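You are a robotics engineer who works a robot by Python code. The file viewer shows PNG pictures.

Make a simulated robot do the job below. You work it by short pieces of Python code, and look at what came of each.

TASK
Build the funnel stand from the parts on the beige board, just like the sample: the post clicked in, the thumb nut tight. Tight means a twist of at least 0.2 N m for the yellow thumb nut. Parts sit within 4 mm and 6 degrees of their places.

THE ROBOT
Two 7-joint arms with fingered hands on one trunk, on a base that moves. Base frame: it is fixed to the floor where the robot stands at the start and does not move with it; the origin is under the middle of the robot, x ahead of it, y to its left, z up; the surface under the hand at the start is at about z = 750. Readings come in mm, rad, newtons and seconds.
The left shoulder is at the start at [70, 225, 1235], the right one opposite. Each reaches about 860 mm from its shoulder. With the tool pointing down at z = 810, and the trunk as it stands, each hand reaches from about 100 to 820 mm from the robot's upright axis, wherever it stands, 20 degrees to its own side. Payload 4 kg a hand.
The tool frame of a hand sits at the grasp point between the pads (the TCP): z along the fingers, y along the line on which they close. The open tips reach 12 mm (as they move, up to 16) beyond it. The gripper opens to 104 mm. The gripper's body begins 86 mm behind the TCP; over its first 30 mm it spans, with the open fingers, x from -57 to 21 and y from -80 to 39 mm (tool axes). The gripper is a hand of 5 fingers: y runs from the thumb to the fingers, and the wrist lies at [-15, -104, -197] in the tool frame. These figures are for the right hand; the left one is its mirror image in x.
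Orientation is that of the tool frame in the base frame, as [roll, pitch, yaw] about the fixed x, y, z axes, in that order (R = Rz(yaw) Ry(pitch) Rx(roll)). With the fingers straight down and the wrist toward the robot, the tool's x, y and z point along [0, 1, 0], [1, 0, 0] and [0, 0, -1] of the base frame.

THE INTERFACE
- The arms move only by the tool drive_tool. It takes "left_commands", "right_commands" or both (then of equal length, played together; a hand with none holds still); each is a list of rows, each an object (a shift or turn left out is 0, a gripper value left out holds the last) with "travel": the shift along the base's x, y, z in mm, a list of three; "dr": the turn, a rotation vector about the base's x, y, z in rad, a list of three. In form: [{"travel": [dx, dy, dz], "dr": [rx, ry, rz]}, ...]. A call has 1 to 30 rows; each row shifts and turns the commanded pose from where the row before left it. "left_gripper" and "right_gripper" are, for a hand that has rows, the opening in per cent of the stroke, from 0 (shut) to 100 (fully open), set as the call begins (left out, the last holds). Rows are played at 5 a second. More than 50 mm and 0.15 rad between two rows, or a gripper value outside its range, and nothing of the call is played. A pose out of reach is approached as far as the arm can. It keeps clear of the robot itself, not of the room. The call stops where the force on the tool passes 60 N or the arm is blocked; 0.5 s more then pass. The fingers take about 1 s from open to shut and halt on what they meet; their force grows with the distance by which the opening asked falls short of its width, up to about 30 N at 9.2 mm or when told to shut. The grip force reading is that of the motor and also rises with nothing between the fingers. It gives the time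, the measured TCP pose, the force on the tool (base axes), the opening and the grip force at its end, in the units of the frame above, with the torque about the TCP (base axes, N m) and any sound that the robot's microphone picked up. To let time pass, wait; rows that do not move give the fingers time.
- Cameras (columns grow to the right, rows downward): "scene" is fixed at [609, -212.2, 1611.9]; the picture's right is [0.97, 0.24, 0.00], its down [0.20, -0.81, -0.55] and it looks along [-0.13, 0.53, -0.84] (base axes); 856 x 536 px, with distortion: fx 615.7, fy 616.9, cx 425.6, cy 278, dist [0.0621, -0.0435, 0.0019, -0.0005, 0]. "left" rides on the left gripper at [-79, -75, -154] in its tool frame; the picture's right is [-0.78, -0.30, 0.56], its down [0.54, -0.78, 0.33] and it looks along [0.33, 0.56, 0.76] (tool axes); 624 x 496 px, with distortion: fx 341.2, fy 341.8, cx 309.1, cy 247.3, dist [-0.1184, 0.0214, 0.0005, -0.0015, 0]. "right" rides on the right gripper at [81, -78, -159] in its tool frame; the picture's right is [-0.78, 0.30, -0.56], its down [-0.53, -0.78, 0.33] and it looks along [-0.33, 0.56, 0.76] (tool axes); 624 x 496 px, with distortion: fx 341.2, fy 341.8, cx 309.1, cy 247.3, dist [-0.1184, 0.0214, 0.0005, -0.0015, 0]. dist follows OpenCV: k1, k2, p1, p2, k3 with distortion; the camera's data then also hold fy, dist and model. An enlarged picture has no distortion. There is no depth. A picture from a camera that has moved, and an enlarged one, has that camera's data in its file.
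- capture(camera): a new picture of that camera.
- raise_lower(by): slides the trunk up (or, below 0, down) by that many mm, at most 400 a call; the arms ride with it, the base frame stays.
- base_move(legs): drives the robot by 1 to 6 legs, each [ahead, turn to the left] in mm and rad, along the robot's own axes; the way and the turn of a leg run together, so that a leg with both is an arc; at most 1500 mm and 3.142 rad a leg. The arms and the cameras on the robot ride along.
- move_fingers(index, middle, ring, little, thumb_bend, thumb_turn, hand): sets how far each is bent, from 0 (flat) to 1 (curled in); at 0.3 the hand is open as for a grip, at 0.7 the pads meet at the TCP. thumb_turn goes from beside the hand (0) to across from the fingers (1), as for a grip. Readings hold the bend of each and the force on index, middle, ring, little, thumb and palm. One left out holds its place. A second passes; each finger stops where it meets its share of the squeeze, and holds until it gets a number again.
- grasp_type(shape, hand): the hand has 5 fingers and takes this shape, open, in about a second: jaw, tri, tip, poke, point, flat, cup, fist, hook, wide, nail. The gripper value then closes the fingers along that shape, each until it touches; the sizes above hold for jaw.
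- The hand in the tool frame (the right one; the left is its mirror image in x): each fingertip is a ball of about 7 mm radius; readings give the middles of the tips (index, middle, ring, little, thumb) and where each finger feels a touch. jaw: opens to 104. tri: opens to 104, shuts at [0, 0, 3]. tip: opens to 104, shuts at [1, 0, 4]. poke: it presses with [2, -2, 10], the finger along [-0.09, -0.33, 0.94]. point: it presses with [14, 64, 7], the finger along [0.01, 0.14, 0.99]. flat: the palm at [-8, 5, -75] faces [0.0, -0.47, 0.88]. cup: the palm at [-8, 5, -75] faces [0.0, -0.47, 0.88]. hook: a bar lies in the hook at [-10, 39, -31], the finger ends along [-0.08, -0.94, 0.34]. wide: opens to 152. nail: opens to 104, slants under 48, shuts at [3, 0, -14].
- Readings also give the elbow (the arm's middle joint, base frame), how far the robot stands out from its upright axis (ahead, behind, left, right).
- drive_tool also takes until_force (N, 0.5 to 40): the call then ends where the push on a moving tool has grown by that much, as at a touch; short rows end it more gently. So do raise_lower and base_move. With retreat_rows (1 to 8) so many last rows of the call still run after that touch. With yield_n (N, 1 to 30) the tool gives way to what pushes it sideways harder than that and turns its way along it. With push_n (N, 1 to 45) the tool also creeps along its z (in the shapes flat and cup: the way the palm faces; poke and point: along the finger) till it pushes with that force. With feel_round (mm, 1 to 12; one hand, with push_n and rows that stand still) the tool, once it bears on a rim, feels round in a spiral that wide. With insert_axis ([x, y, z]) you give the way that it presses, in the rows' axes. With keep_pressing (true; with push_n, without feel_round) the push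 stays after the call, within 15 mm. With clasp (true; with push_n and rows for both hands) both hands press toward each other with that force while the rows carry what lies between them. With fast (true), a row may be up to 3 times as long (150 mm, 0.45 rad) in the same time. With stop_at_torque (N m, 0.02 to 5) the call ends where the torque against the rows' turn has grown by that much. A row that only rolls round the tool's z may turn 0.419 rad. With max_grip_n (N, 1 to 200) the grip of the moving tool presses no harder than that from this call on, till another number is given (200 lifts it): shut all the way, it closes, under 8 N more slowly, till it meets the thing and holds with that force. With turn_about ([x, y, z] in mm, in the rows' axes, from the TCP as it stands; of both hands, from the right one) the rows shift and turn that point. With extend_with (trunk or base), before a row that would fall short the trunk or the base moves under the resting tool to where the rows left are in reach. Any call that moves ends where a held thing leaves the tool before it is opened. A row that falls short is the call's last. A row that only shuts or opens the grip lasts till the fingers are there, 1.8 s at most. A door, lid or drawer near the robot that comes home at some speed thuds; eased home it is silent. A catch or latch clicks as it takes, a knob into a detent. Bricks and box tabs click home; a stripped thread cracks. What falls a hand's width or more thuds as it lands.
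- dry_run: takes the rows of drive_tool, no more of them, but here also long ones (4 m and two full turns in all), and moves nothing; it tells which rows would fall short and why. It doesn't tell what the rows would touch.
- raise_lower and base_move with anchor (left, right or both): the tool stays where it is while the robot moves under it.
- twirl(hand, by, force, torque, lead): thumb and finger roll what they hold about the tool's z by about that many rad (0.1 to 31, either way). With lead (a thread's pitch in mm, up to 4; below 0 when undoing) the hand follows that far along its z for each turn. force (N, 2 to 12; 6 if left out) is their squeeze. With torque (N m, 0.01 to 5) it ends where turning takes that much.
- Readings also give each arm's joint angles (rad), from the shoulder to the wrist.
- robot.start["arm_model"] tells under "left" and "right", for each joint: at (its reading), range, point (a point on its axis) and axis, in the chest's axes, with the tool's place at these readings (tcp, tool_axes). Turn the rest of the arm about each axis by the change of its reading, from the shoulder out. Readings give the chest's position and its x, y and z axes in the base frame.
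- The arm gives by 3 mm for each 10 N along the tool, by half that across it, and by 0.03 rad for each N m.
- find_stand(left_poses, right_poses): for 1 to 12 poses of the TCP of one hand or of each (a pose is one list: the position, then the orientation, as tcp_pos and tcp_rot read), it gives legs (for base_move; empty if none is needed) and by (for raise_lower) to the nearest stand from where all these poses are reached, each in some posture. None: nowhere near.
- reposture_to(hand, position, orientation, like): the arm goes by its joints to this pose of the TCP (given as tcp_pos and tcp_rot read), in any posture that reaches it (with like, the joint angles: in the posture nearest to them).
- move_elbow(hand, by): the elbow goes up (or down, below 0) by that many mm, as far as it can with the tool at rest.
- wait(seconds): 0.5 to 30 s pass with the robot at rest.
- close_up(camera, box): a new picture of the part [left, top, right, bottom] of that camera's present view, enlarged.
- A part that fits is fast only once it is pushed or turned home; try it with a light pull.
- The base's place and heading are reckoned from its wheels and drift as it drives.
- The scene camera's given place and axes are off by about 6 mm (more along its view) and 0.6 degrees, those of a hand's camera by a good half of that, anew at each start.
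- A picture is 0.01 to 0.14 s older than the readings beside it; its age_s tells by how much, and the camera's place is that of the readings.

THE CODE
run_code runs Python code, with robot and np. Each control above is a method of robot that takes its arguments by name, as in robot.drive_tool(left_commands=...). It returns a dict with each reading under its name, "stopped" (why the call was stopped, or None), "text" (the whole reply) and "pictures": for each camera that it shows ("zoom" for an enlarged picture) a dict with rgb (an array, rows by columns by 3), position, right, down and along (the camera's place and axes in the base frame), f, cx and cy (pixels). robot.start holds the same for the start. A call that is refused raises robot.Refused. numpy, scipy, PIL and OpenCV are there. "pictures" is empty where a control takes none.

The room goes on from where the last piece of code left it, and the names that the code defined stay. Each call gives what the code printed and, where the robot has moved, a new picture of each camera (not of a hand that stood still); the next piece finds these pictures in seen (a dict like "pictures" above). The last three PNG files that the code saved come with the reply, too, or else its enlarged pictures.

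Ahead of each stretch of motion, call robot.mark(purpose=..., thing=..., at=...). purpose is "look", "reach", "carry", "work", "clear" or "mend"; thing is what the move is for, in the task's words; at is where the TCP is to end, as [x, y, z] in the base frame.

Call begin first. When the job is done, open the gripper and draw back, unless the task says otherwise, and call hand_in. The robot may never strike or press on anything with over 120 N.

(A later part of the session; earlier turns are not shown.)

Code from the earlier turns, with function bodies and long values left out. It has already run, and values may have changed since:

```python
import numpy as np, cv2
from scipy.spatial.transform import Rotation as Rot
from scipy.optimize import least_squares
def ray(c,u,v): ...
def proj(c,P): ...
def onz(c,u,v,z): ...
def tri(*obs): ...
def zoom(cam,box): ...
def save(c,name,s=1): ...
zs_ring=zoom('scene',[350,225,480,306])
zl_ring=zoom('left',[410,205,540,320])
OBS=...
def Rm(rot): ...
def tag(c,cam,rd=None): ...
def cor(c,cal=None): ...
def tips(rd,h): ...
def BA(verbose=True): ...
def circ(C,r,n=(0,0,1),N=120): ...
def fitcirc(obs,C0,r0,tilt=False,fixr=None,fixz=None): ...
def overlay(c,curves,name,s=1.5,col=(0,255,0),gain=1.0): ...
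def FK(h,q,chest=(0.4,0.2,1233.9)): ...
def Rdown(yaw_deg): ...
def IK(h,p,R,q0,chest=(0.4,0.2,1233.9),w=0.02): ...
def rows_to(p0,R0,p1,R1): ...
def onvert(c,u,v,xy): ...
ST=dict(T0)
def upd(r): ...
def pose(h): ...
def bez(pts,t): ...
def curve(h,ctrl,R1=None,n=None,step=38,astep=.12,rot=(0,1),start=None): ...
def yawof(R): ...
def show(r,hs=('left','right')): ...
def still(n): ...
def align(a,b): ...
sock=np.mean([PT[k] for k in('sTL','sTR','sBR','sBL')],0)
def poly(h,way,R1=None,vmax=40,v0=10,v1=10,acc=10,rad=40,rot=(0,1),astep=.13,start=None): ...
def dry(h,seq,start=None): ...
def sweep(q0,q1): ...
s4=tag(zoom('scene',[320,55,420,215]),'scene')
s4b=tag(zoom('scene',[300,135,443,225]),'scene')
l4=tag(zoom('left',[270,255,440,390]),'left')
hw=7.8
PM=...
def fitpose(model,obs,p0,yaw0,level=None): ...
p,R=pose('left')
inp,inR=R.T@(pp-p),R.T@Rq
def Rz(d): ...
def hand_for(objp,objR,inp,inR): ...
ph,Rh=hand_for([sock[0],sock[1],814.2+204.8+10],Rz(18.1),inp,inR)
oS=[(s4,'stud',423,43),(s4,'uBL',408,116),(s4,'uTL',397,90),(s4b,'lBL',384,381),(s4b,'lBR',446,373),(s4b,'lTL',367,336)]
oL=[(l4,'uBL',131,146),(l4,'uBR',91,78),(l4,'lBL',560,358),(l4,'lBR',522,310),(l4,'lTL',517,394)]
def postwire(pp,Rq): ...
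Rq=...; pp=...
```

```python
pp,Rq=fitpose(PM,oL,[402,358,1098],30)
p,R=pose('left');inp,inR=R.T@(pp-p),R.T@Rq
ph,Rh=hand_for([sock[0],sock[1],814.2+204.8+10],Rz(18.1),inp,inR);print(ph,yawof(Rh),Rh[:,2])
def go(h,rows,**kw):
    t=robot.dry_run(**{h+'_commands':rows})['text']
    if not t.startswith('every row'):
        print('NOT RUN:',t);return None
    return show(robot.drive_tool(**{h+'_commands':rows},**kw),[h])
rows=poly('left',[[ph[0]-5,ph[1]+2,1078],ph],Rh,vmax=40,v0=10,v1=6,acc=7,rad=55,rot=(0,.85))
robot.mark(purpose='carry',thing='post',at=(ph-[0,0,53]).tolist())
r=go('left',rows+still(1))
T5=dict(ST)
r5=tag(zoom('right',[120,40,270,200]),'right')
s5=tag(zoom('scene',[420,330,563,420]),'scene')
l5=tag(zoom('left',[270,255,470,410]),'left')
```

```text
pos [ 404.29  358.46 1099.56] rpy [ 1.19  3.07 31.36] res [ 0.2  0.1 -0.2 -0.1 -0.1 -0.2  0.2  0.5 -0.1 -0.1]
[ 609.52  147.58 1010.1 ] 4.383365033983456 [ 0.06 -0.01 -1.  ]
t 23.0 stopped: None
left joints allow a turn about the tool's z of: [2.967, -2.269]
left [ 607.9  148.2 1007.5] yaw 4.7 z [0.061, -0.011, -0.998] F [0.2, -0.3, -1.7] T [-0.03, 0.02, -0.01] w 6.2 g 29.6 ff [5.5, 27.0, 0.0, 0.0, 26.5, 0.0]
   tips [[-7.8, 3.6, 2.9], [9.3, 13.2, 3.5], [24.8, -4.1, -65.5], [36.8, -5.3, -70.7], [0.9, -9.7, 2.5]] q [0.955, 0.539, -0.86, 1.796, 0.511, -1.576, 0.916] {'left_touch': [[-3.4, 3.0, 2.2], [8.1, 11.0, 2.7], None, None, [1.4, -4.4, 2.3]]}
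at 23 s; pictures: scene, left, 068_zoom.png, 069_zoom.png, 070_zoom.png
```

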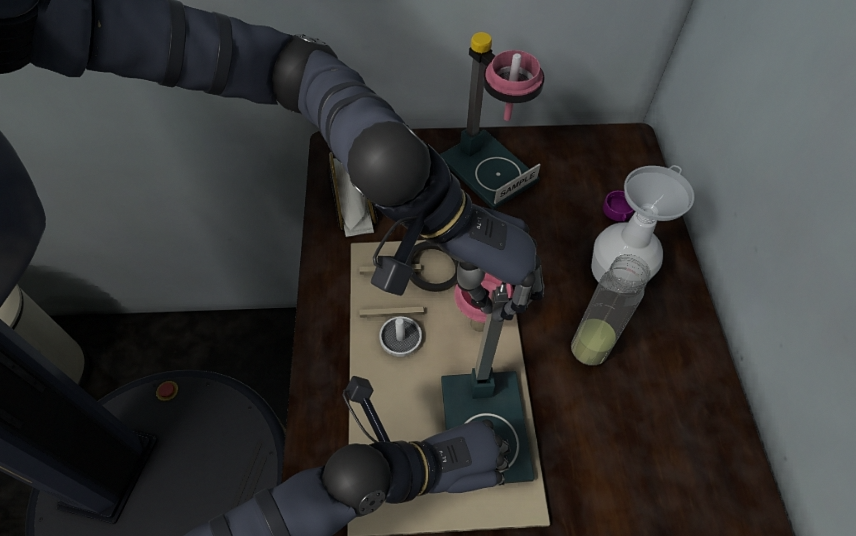

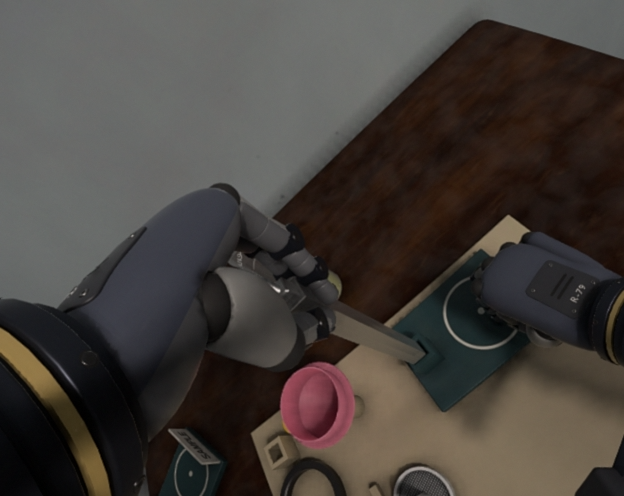

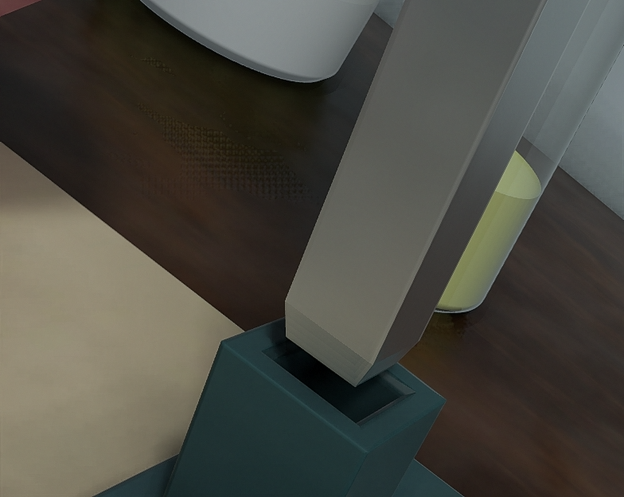

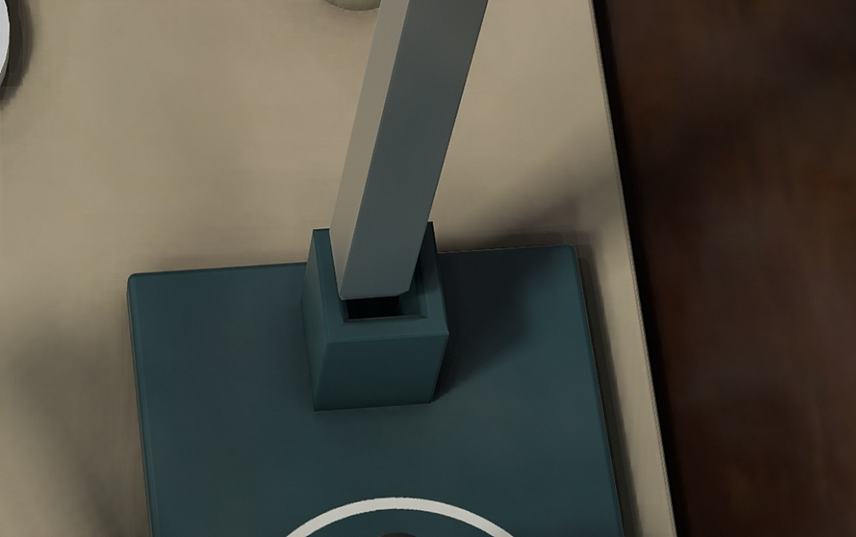

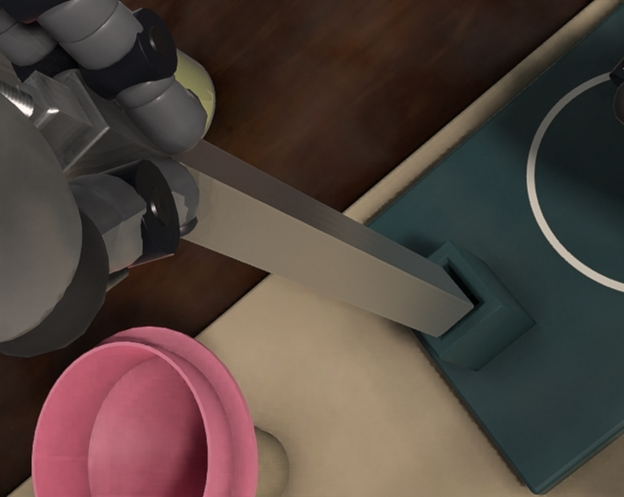

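```python
SM={'TL':[-13.8,13.8,0],'TR':[13.8,13.8,0],'BR':[13.8,-13.8,0],'BL':[-13.8,-13.8,0]}
sp5,sR5=fitpose(SM,[(r5,'TL',222,341),(r5,'BR',446,401),(r5,'BL',368,452),(s5,'TL',314,229),(s5,'TR',433,222),(s5,'BR',448,333),(s5,'BL',327,339)],sock,18,level=1000)
for k in('lBL','lBR','lTL','lTR'): PM[k][2]=-201.5
o5=[(r5,'lTL',286,301),(r5,'lBL',371,364),(r5,'lBR',420,340),(s5,'lBL',340,289),(s5,'lBR',413,284),(l5,'uBL',108,127),(l5,'uBR',74,69),(l5,'lBL',473,305),(l5,'lBR',441,266),(l5,'lTL',436,337)]
pp,Rq=fitpose(PM,o5,[611,150,1026],18)
print('foot',pp+Rq@[0,0,-204.8],'minus socket',pp+Rq@[0,0,-204.8]-sp5)
print([tri((cor(r5),*a),(cor(s5),*b)) for a,b in (((371,364),(340,289)),((420,340),(413,284)),((355,386),(344,299)),((368,452),(327,339)),((446,401),(448,333)))])
sw=[np.array([sp5+sR5@SM[k] for k in('TL','TR','BR','BL','TL')])]
overlay(r5,postwire(pp,Rq)[1:5]+sw,'a.png',gain=1.5);overlay(s5,postwire(pp,Rq)[1:5]+sw,'b.png',gain=1.5);overlay(l5,postwire(pp,Rq)+sw,'c.png',gain=1.5)
```

```text
pos [612.   149.65 814.42] rpy [ 0.   -0.   17.81] res [-0.2 -0.7 -0.4 -0.8 -0.5 -0.9 -0.   0.6 -0.1  0.5  0.1  0.6  0.2  1.   0.  -0. ]
pos [ 609.42  149.72 1027.28] rpy [-0.3   0.34 18.73] res [ 0.2 -0.1  0.1  0.  -0.3 -0.1 -0.1  2.3 -1.   2.2  0.2 -0.  -0.2  0.  -0.5  0.1 -0.4  0.3 -0.2 -0.2]
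foot [608.6  148.31 822.49] minus socket [-3.4  -1.33  8.06]
[(array([603.7 , 139.78, 825.91]), [1.1, 1.1]), (array([619.48, 145.05, 825.5 ]), [1.1, 1.1]), (array([604.81, 140.86, 819.81]), [0.6, 0.6]), (array([602.98, 132.32, 814.35]), [1.0, 1.0]), (array([629.34, 140.63, 814.32]), [0.7, 0.7])]
at 23 s; pictures: a.png, b.png, c.png
```

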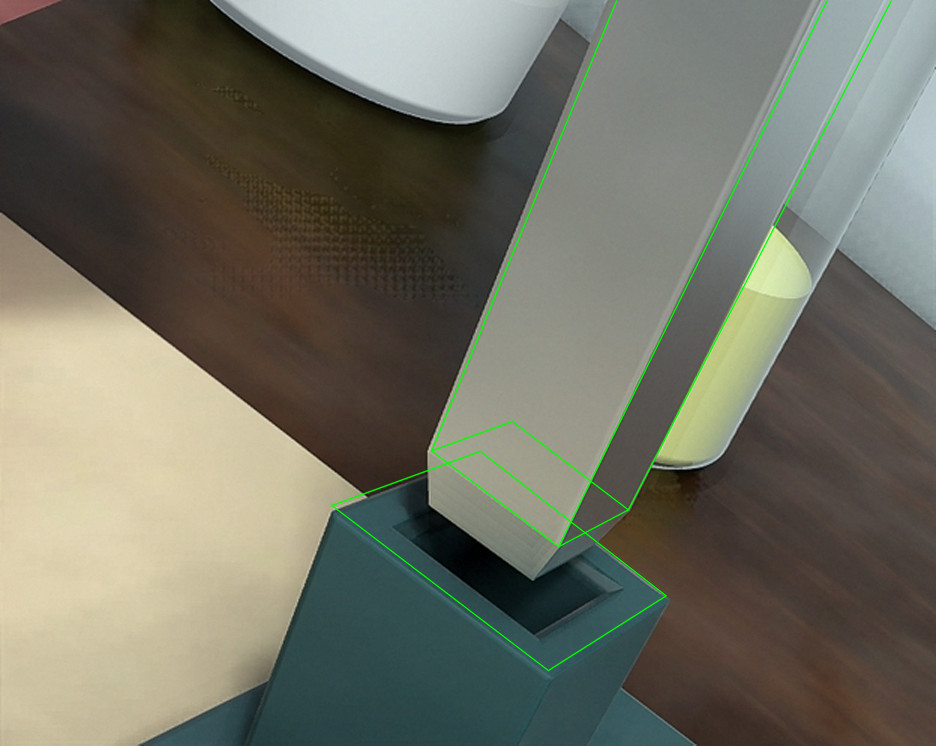

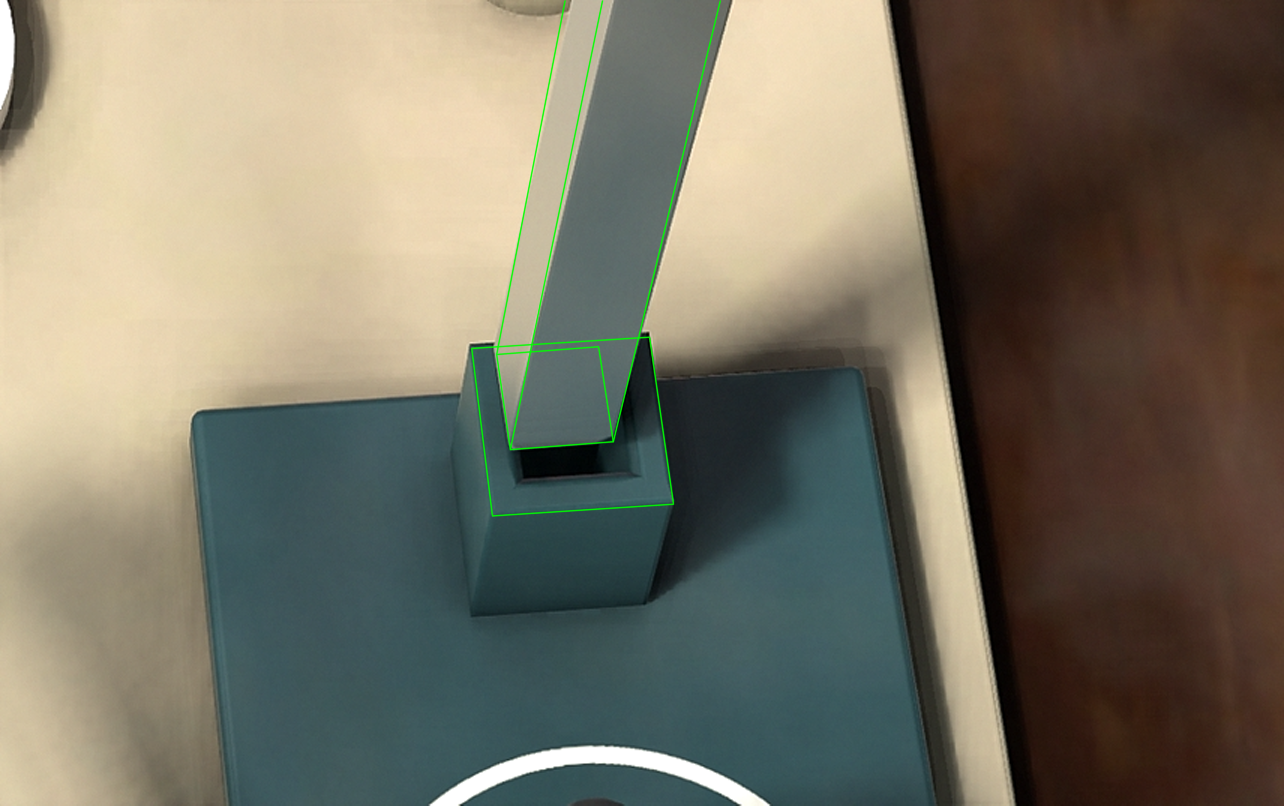

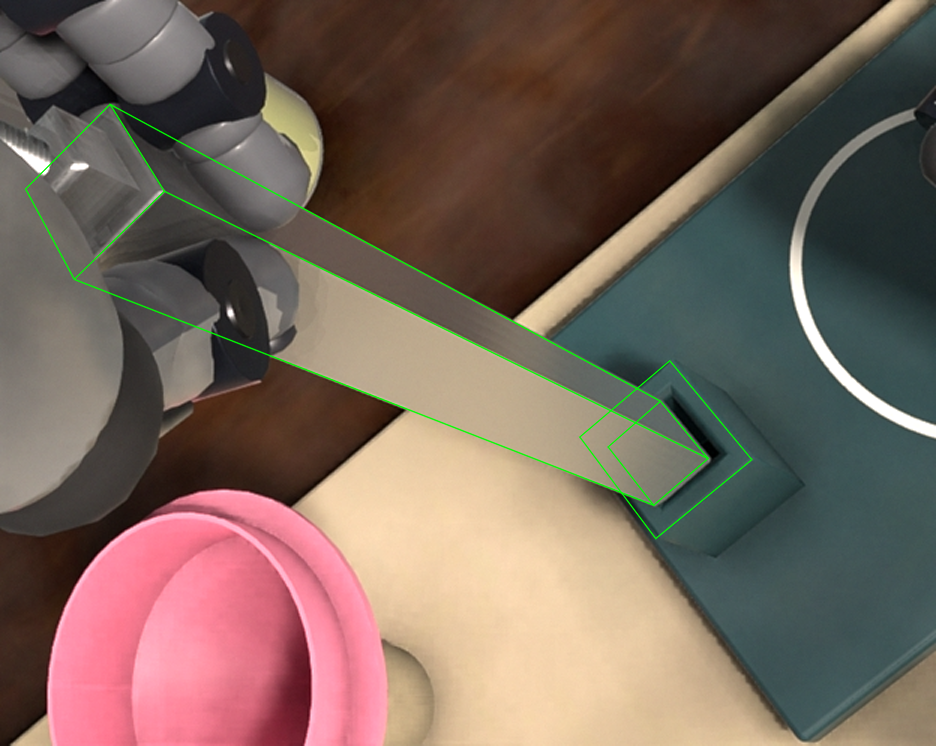

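```python
robot.mark(purpose='carry',thing='post',at=[610.6,148.4,959])
rows=[{'travel':[2.5,0.2,-1.5],'dr':[0,0,-0.008]}]+[{'travel':[0,0,-3]}]*3+[{'travel':[0,0,-5]}]*8
r=show(robot.drive_tool(left_commands=rows,until_force=7))
r6=tag(zoom('right',[120,40,270,200]),'right')
```

```text
t 26.0 stopped: stopped in row 12 (left hand): the force on the tool changed by as much as was asked; the commanded pose now lies on the row's line, as far along as the tool got
left joints allow a turn about the tool's z of: [2.967, -0.873]
stopped in row 12 (left hand): the force on the tool changed by as much as was asked; the commanded pose now lies on the row's line, as far along as the tool got
left [612.4 148.7 967.8] yaw 4.0 z [0.061, -0.013, -0.998] F [-1.7, -1.3, -2.4] T [-0.05, 0.06, -0.08] w 6.3 g 29.9 ff [4.8, 24.6, 0.0, 0.0, 25.7, 0.1]
   tips [[-7.8, 3.6, 2.9], [9.1, 13.0, 4.2], [24.8, -4.1, -65.5], [36.8, -5.3, -70.7], [0.9, -9.7, 2.5]] q [0.887, 0.543, -0.878, 1.761, 0.466, -1.485, 0.911] {'left_touch': [[-3.1, 2.9, 1.1], [9.4, 10.8, 3.3], None, None, [2.4, -4.4, 2.3]]}
right [630.4  60.3 781.4] yaw 29.1 z [0.253, 0.252, -0.934] F [1.0, 1.4, 11.9] T [0.02, 0.06, -0.03] w 0.1 g 0.0 ff [11.7, 0.1, 0.0, 0.0, 0.0, 0.1]
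   tips [[3.6, -7.3, -0.2], [-9.6, -4.0, -46.5], [-25.1, -7.0, -55.4], [-36.8, -8.2, -62.3], [6.0, -3.0, -41.3]] q [0.661, 0.152, -1.026, 1.143, -2.864, 0.476, -2.608] {'right_touch': [[1.9, -6.0, 6.6], None, None, None, None]}
at 26 s; pictures: scene, left, 073_zoom.png
```

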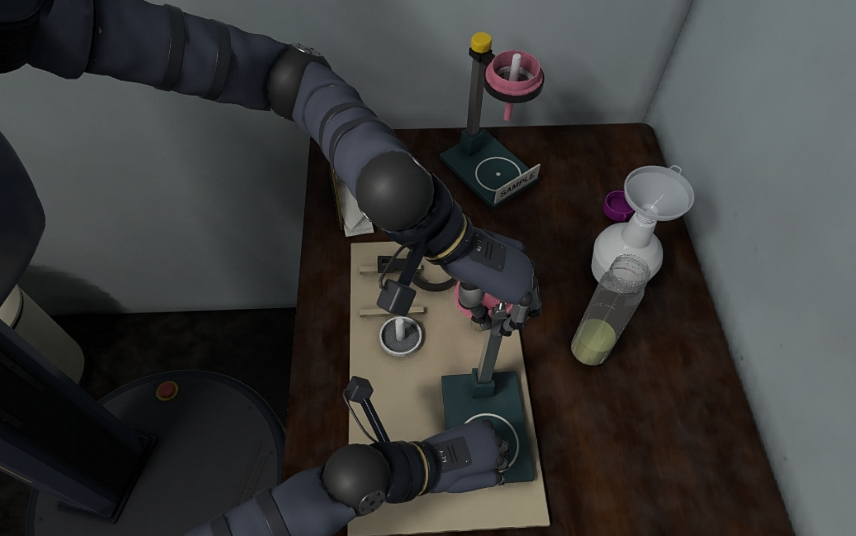

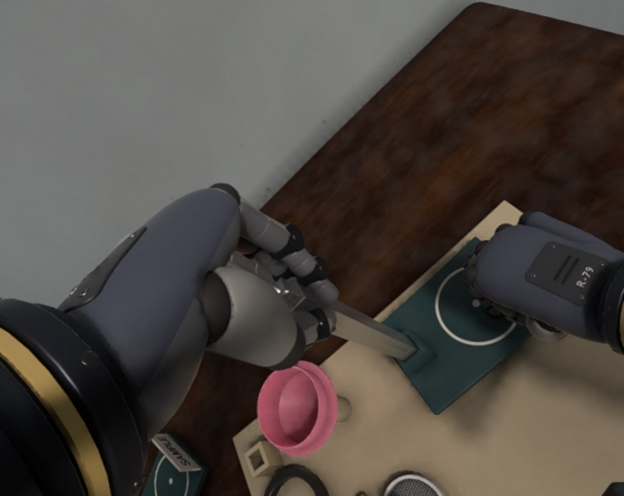

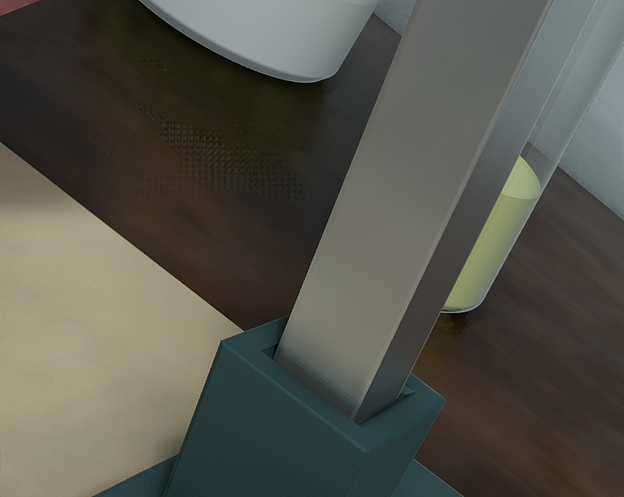

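```python
robot.mark(purpose='work',thing='post (click it in)',at=[611.5,148.4,959])
rows=[{'travel':[-0.4,-0.2,-3]}]*2+[{'travel':[0,0,-2.5]}]*7
r=show(robot.drive_tool(left_commands=rows,until_force=28))
s7=tag(zoom('scene',[430,270,573,360]),'scene');l7=tag(zoom('left',[270,255,470,410]),'left')
```

```text
t 28.3 stopped: None
left joints allow a turn about the tool's z of: [2.793, -2.618]
heard: snap
left [610.8 143.4 957.7] yaw 3.5 z [0.076, -0.016, -0.997] F [-1.2, -9.7, 15.8] T [-0.04, -0.05, 0.02] w 7.5 g 29.8 ff [31.0, 22.9, 0.0, 0.0, 31.7, 0.1]
   tips [[-2.3, 3.4, 0.5], [8.6, 13.6, 3.4], [24.8, -4.1, -65.5], [36.8, -5.3, -70.7], [3.0, -9.6, 0.9]] q [0.862, 0.538, -0.887, 1.754, 0.435, -1.447, 0.92] {'left_touch': [[0.9, 3.0, 5.6], [6.9, 9.6, 4.6], None, None, [3.9, -4.7, 2.0]]}
right [628.5  61.3 782. ] yaw 28.9 z [0.254, 0.255, -0.933] F [1.6, 2.3, 10.8] T [0.03, 0.04, 0.01] w 0.1 g 0.0 ff [11.3, 0.0, 0.0, 0.1, 0.0, 0.1]
   tips [[2.8, -5.7, 0.1], [-9.6, -4.0, -46.5], [-25.1, -7.0, -55.4], [-36.8, -8.2, -62.3], [6.0, -3.0, -41.3]] q [0.661, 0.148, -1.026, 1.136, -2.866, 0.471, -2.608] {'right_touch': [[1.8, -4.8, 8.2], None, None, None, None]}
at 28 s; pictures: scene, left, 076_zoom.png, 077_zoom.png
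```

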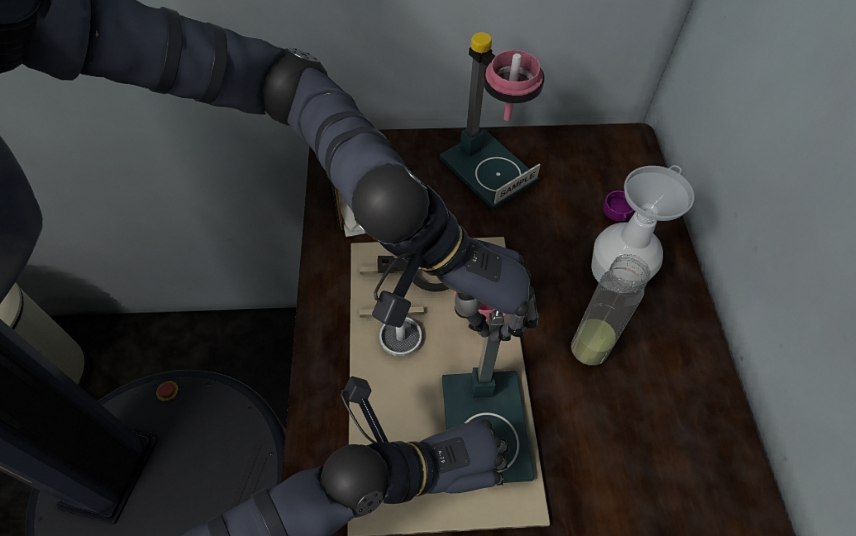

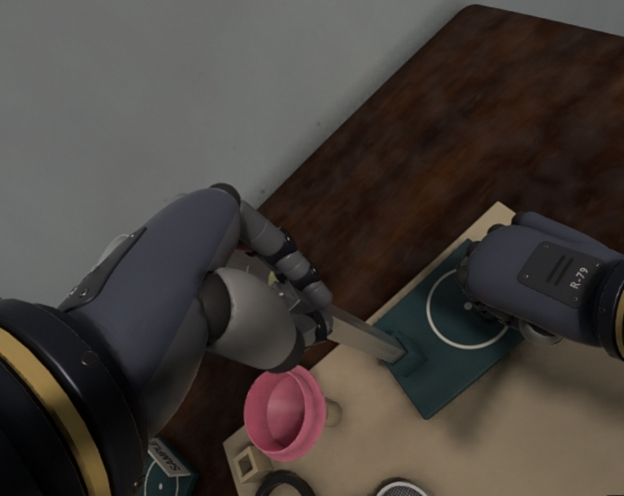

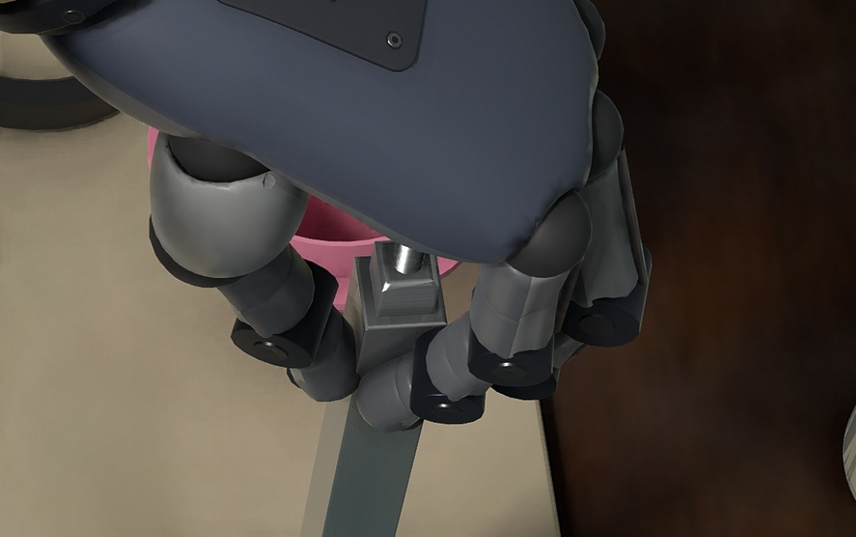

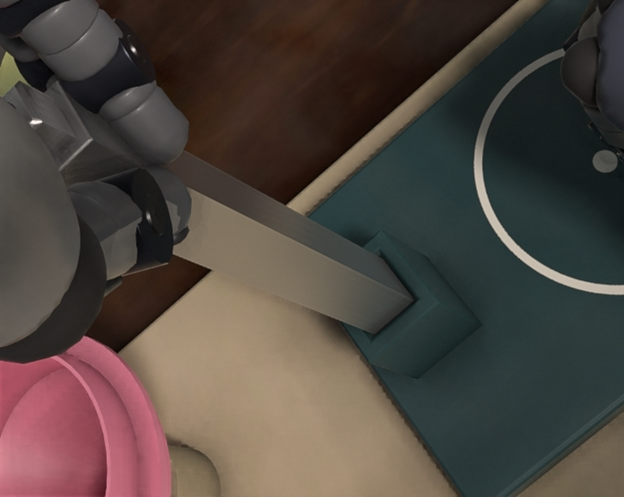

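```python
robot.mark(purpose='work',thing='post (try with a light pull)',at=[611.5,148,961])
rows=[{'travel':[0,0,4]}]*3+[{'travel':[0,0,2.5]}]*4
r=show(robot.drive_tool(left_commands=rows,until_force=22))
s8=tag(zoom('scene',[430,270,573,360]),'scene');r8=tag(zoom('right',[40,110,300,320]),'right')
print(onvert(s7,366,328,sock[:2]+(Rz(18)@[-7.8,-7.8,0])[:2]))
```

```text
t 30.2 stopped: None
left joints allow a turn about the tool's z of: [2.967, -0.873]
heard: pop
left [612.1 146.9 961. ] yaw 4.1 z [0.054, -0.01, -0.998] F [3.4, -5.1, -11.1] T [-0.09, -0.09, 0.03] w 7.6 g 30.0 ff [26.1, 22.9, 0.0, 0.0, 24.1, 0.1]
   tips [[-2.8, 4.3, 2.0], [7.9, 15.1, 5.4], [24.8, -4.1, -65.5], [36.8, -5.3, -70.7], [3.0, -9.6, 0.9]] q [0.874, 0.539, -0.878, 1.759, 0.456, -1.482, 0.911] {'left_touch': [[1.7, 4.2, 5.6], [7.2, 11.1, 5.1], None, None, [4.8, -5.2, 1.6]]}
right [631.2  62.  780.9] yaw 29.1 z [0.25, 0.255, -0.934] F [-1.8, 2.0, 13.0] T [0.04, 0.05, -0.01] w 0.1 g 0.0 ff [13.0, 0.0, 0.1, 0.0, 0.0, 0.0]
   tips [[3.3, -7.4, -0.1], [-9.6, -4.0, -46.5], [-25.1, -7.0, -55.4], [-36.8, -8.2, -62.3], [6.7, -2.9, -40.5]] q [0.661, 0.152, -1.026, 1.148, -2.864, 0.48, -2.606] {'right_touch': [[2.0, -5.3, 8.1], None, None, None, None]}
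(array([607.79, 140.63, 978.51]), 1.2)
at 30 s; pictures: scene, left, 080_zoom.png, 081_zoom.png
```

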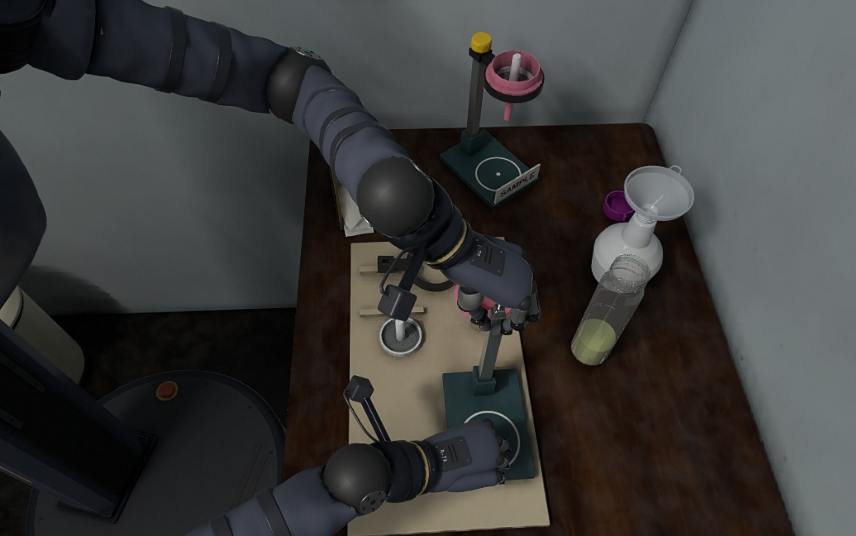

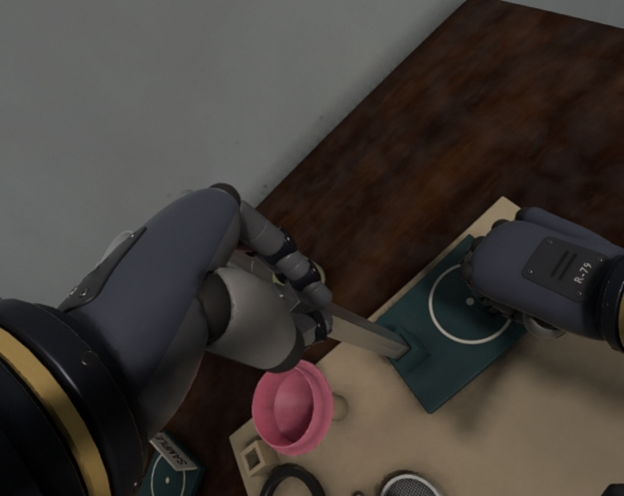

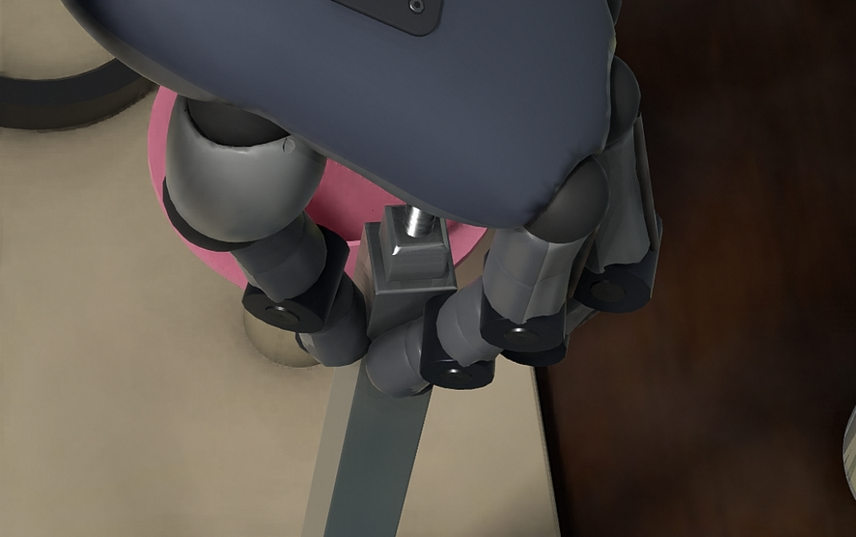

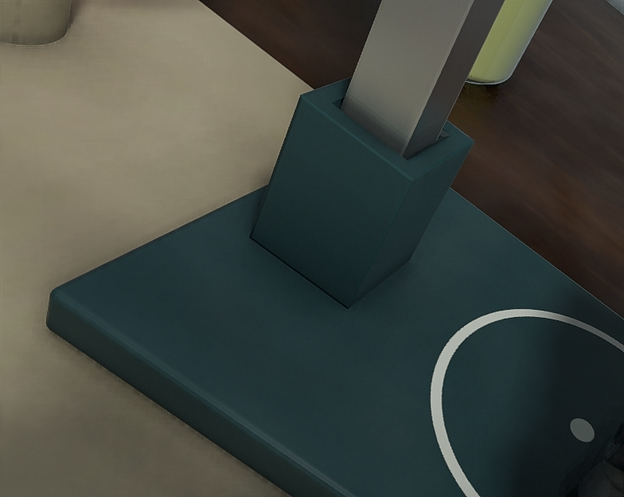

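```python
robot.mark(purpose='mend',thing='post (click it in again)',at=[612.5,146,957])
rows=[{'travel':[0.4,-0.3,-4]}]*3+[{'travel':[0,0,-3]}]*4+still(2)
r=show(robot.drive_tool(left_commands=rows))
s9=tag(zoom('scene',[430,270,573,360]),'scene');s9b=tag(zoom('scene',[420,345,563,435]),'scene');l9=tag(zoom('left',[270,255,470,410]),'left')
```

```text
t 32.4 stopped: None
left joints allow a turn about the tool's z of: [2.793, -2.618]
heard: snap
left [612.5 144.2 955.9] yaw 3.8 z [0.08, -0.011, -0.997] F [-2.5, -3.3, 18.1] T [0.09, -0.02, -0.04] w 8.1 g 30.1 ff [13.3, 19.2, 0.1, 0.1, 29.2, 0.0]
   tips [[-2.9, 1.8, 0.8], [10.9, 13.8, 4.2], [24.8, -4.1, -65.5], [36.8, -5.3, -70.7], [3.0, -9.6, 0.9]] q [0.859, 0.531, -0.883, 1.744, 0.424, -1.447, 0.913] {'left_mean force': [-3.1, -3.78, 17.41], 'left_touch': [[2.2, 0.7, 3.2], [10.7, 10.2, 4.6], None, None, [4.2, -5.4, 1.8]]}
right [627.4  59.4 780. ] yaw 29.1 z [0.256, 0.253, -0.933] F [-4.1, -0.9, 12.5] T [0.03, 0.01, 0.01] w 0.1 g 0.1 ff [12.1, 0.0, 0.0, 0.0, 0.1, 0.1]
   tips [[2.2, 0.3, 3.7], [-9.6, -4.0, -46.5], [-25.1, -7.0, -55.4], [-36.8, -8.2, -62.3], [6.7, -2.9, -40.5]] q [0.658, 0.152, -1.026, 1.14, -2.868, 0.471, -2.606] {'right_mean force': [-3.58, -0.07, 11.3], 'right_touch': [[1.0, 1.6, 10.4], None, None, None, None]}
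at 32 s; pictures: scene, right, left, 084_zoom.png, 085_zoom.png, 086_zoom.png
```

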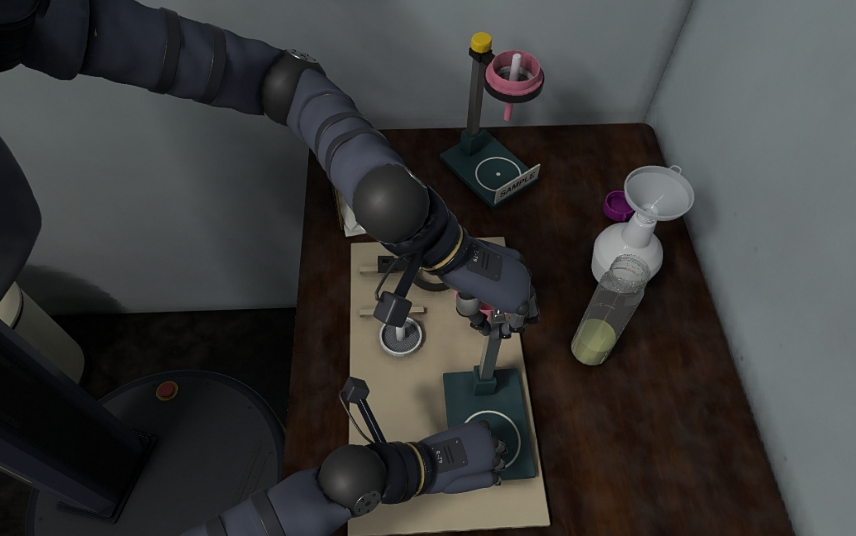

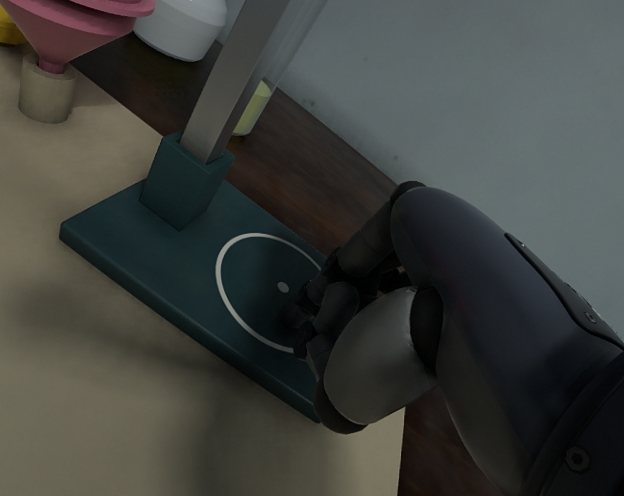

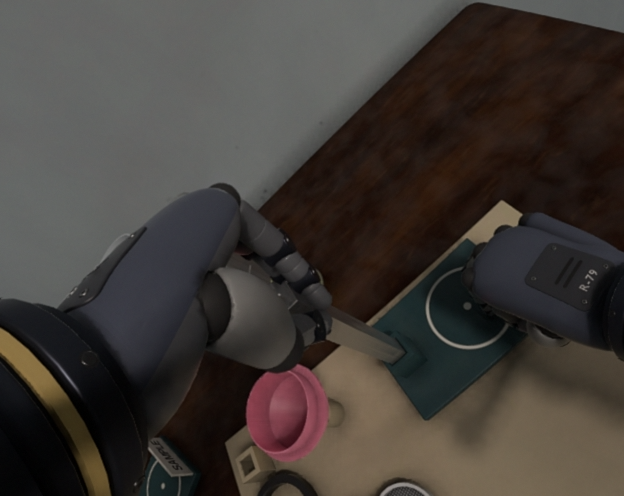

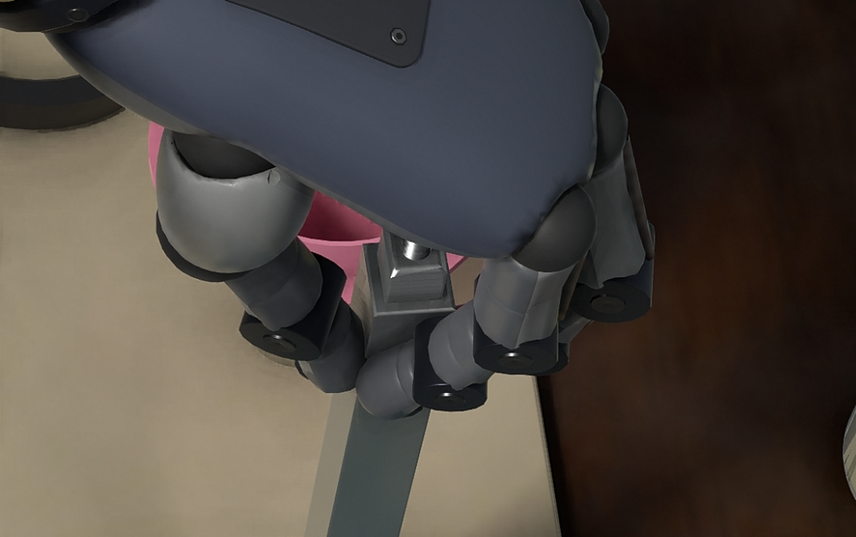

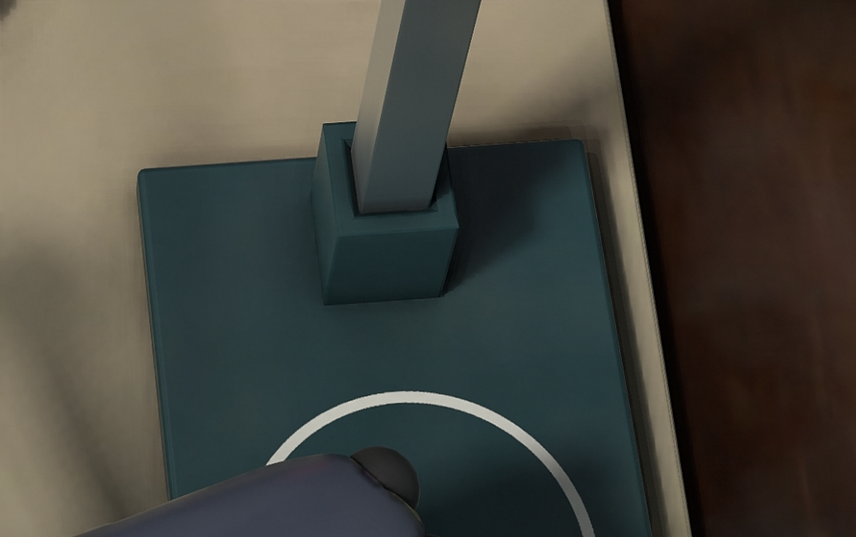

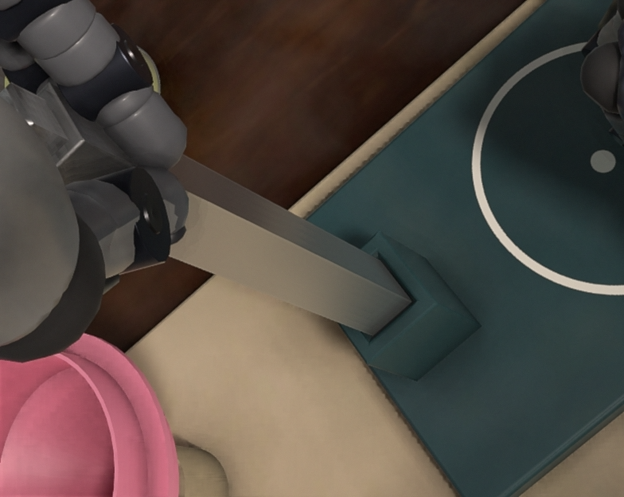

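```python
print('shoulder',tri((cor(s9),373,313),(cor(l9),89,141)),tri((cor(s9),454,307),(cor(l9),55,80)),'expected z',771.3+204.8)
ring,e=fitcirc([(zs_ring,[(540,103),(739,280),(565,413),(371,222),(374,282),(660,140),(440,128)]),(zl_ring,[(228,59),(361,180),(195,311),(72,210),(339,243),(298,279)])],[490,340,780],40,tilt=True);print('ring',ring,np.degrees(ring[4:]))
HM={'rTL':[-13,12.6,0],'rTR':[13,12.6,0],'rBR':[13,-12.6,0],'rBL':[-13,-12.6,0],'hTL':[-6.05,6.05,0],'hTR':[6.05,6.05,0],'hBR':[6.05,-6.05,0],'hBL':[-6.05,-6.05,0]}
hp,hR=fitpose(HM,[(c,k,u,v) for k in HM for c,u,v in OBS[k]],[424,318,787],18)
d=ring[:3]-hp;print('hub->ring',d,np.linalg.norm(d),np.degrees(np.arctan2(d[1],d[0])),np.degrees(np.arcsin(d[2]/np.linalg.norm(d))))
hubR=Rot.from_euler('xyz',[0,6.0,17.6],degrees=True).as_matrix()
Rg=hubR@Rdown(90);pg=hp+hubR@[0,0,-2.8];n=hubR[:,2]
print(pg,Rg)
p,R=pose('left')
st=(p+[0,0,0],R)
rows=poly('left',[[p[0],p[1]+3,1035],[520,245,1030],pg+n*110,pg+n*22],Rg,vmax=42,v0=10,v1=8,acc=8,rad=[22,70,60],rot=(.17,.9),start=st)
print(len(rows));print(poly.P)
print(robot.dry_run(left_commands=rows)['text'])
print(dry('left',[(poly.P[i],poly.R[i]) for i in range(1,len(poly.P))]+[(pg,Rg),(pg+[0,0,60],Rg),([520,250,1030],Rdown(60)),([614,153,1020],Rdown(18)),([614,153,985],Rdown(18))]))
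```

```text
shoulder (array([608.58, 144.91, 974.44]), [1.3, 1.3]) (array([623.54, 149.12, 975.58]), [1.5, 1.5]) expected z 976.0999999999999
ring [498.49 340.7  778.38  45.62   0.1    0.02] [5.69 1.36]
pos [424.52 318.16 787.33] rpy [-0.24  6.04 17.56] res [-0.3  0.3 -1.1 -0.  -0.1  0.1 -0.3 -0.3  0.4 -0.  -0.1  0.1  0.1 -0.2 -0.1 -0.1  0.  -0.1  0.3  0.   0.  -0.2  0.4  0.1  0.2  0.   0.5  0.1  0.2 -0.   0.5
  0.2]
hub->ring [73.97 22.54 -8.94] 77.84564575552902 16.94842178780521 -6.596727011616602
[424.24 318.07 784.54] [[-0.95 -0.3  -0.1 ]
 [-0.3   0.95 -0.03]
 [ 0.1  -0.   -0.99]]
20
[[ 612.5   144.2   955.9 ]
 [ 612.5   144.74  970.1 ]
 [ 612.5   145.58  992.2 ]
 [ 611.67  147.59 1022.06]
 [ 596.72  163.88 1034.15]
 [ 580.37  181.17 1033.26]
 [ 564.03  198.45 1032.34]
 [ 547.71  215.48 1029.29]
 [ 531.75  231.77 1022.55]
 [ 516.6   246.84 1012.13]
 [ 502.65  260.28  998.34]
 [ 490.12  271.95  981.84]
 [ 478.68  282.3   963.7 ]
 [ 467.32  292.55  945.47]
 [ 456.29  302.36  926.81]
 [ 446.75  310.25  906.49]
 [ 439.04  315.83  884.69]
 [ 433.34  318.98  861.82]
 [ 429.53  319.72  837.22]
 [ 427.58  319.13  817.89]
 [ 426.43  318.76  806.42]]
every row is in reach
left fingertips at the last pose, as now bent (base frame): [[429.0, 325.0, 793.0], [412.0, 332.0, 791.0], [410.0, 314.0, 861.0], [400.0, 310.0, 869.0], [426.0, 313.0, 794.0]]
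every row is in reach
at 32 s; pictures: scene
```

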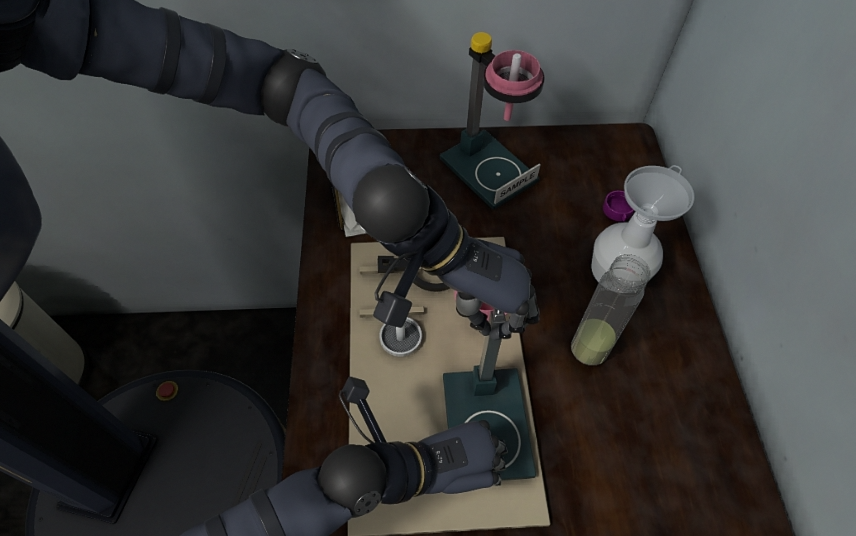

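```python
robot.mark(purpose='clear',thing='post',at=[613,149,1030])
r=show(robot.drive_tool(left_commands=[{'travel':[0,0,4]},{'travel':[0,0,4]},{'travel':[0,0,3]}],left_gripper=47),['left'])
p,R=pose('left')
if ST['left_gripper_width']>35:
    rows=poly('left',[[p[0],p[1]+2,1037],[520,245,1030],pg+n*110,pg+n*22],Rg,vmax=42,v0=14,v1=8,acc=8,rad=[22,70,60],rot=(.17,.9))
    robot.mark(purpose='reach',thing='ring arm',at=pg.tolist())
    r=go('left',rows+still(1))
    T10=dict(ST)
    l10=tag(zoom('left',[270,235,420,385]),'left')
    s10=tag(zoom('scene',[425,270,568,360]),'scene')
    s10b=tag(zoom('scene',[330,205,473,295]),'scene')
```

```text
t 34.1 stopped: None
left joints allow a turn about the tool's z of: [2.793, -0.873]
left [613.1 146.5 953.9] yaw 3.8 z [0.062, -0.005, -0.998] F [-0.3, -0.3, -0.3] T [-0.02, 0.05, -0.02] w 49.0 g 0.0 ff [0.1, 0.0, 0.1, 0.0, 0.0, 0.1]
   tips [[-8.9, 32.0, 4.0], [8.9, 30.7, 4.7], [24.5, -6.7, -56.7], [36.6, -8.8, -61.0], [1.1, -32.8, 2.5]] q [0.859, 0.529, -0.88, 1.744, 0.433, -1.461, 0.909] {}
t 39.1 stopped: None
left joints allow a turn about the tool's z of: [2.443, -0.349]
left [426.8 320.1 807.5] yaw 107.6 z [-0.096, -0.033, -0.995] F [-0.2, 0.2, 1.1] T [-0.01, 0.0, 0.01] w 48.8 g 0.1 ff [0.0, 0.0, 0.0, 0.0, 0.0, 0.0]
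   tips [[-8.9, 32.0, 4.0], [8.9, 30.7, 4.7], [25.3, -6.9, -55.8], [36.6, -8.8, -61.0], [0.2, -33.1, 3.2]] q [1.112, 0.799, -1.669, 1.679, 1.084, -1.84, 2.82] {}
at 39 s; pictures: scene, right, left, 094_zoom.png, 095_zoom.png, 096_zoom.png
```

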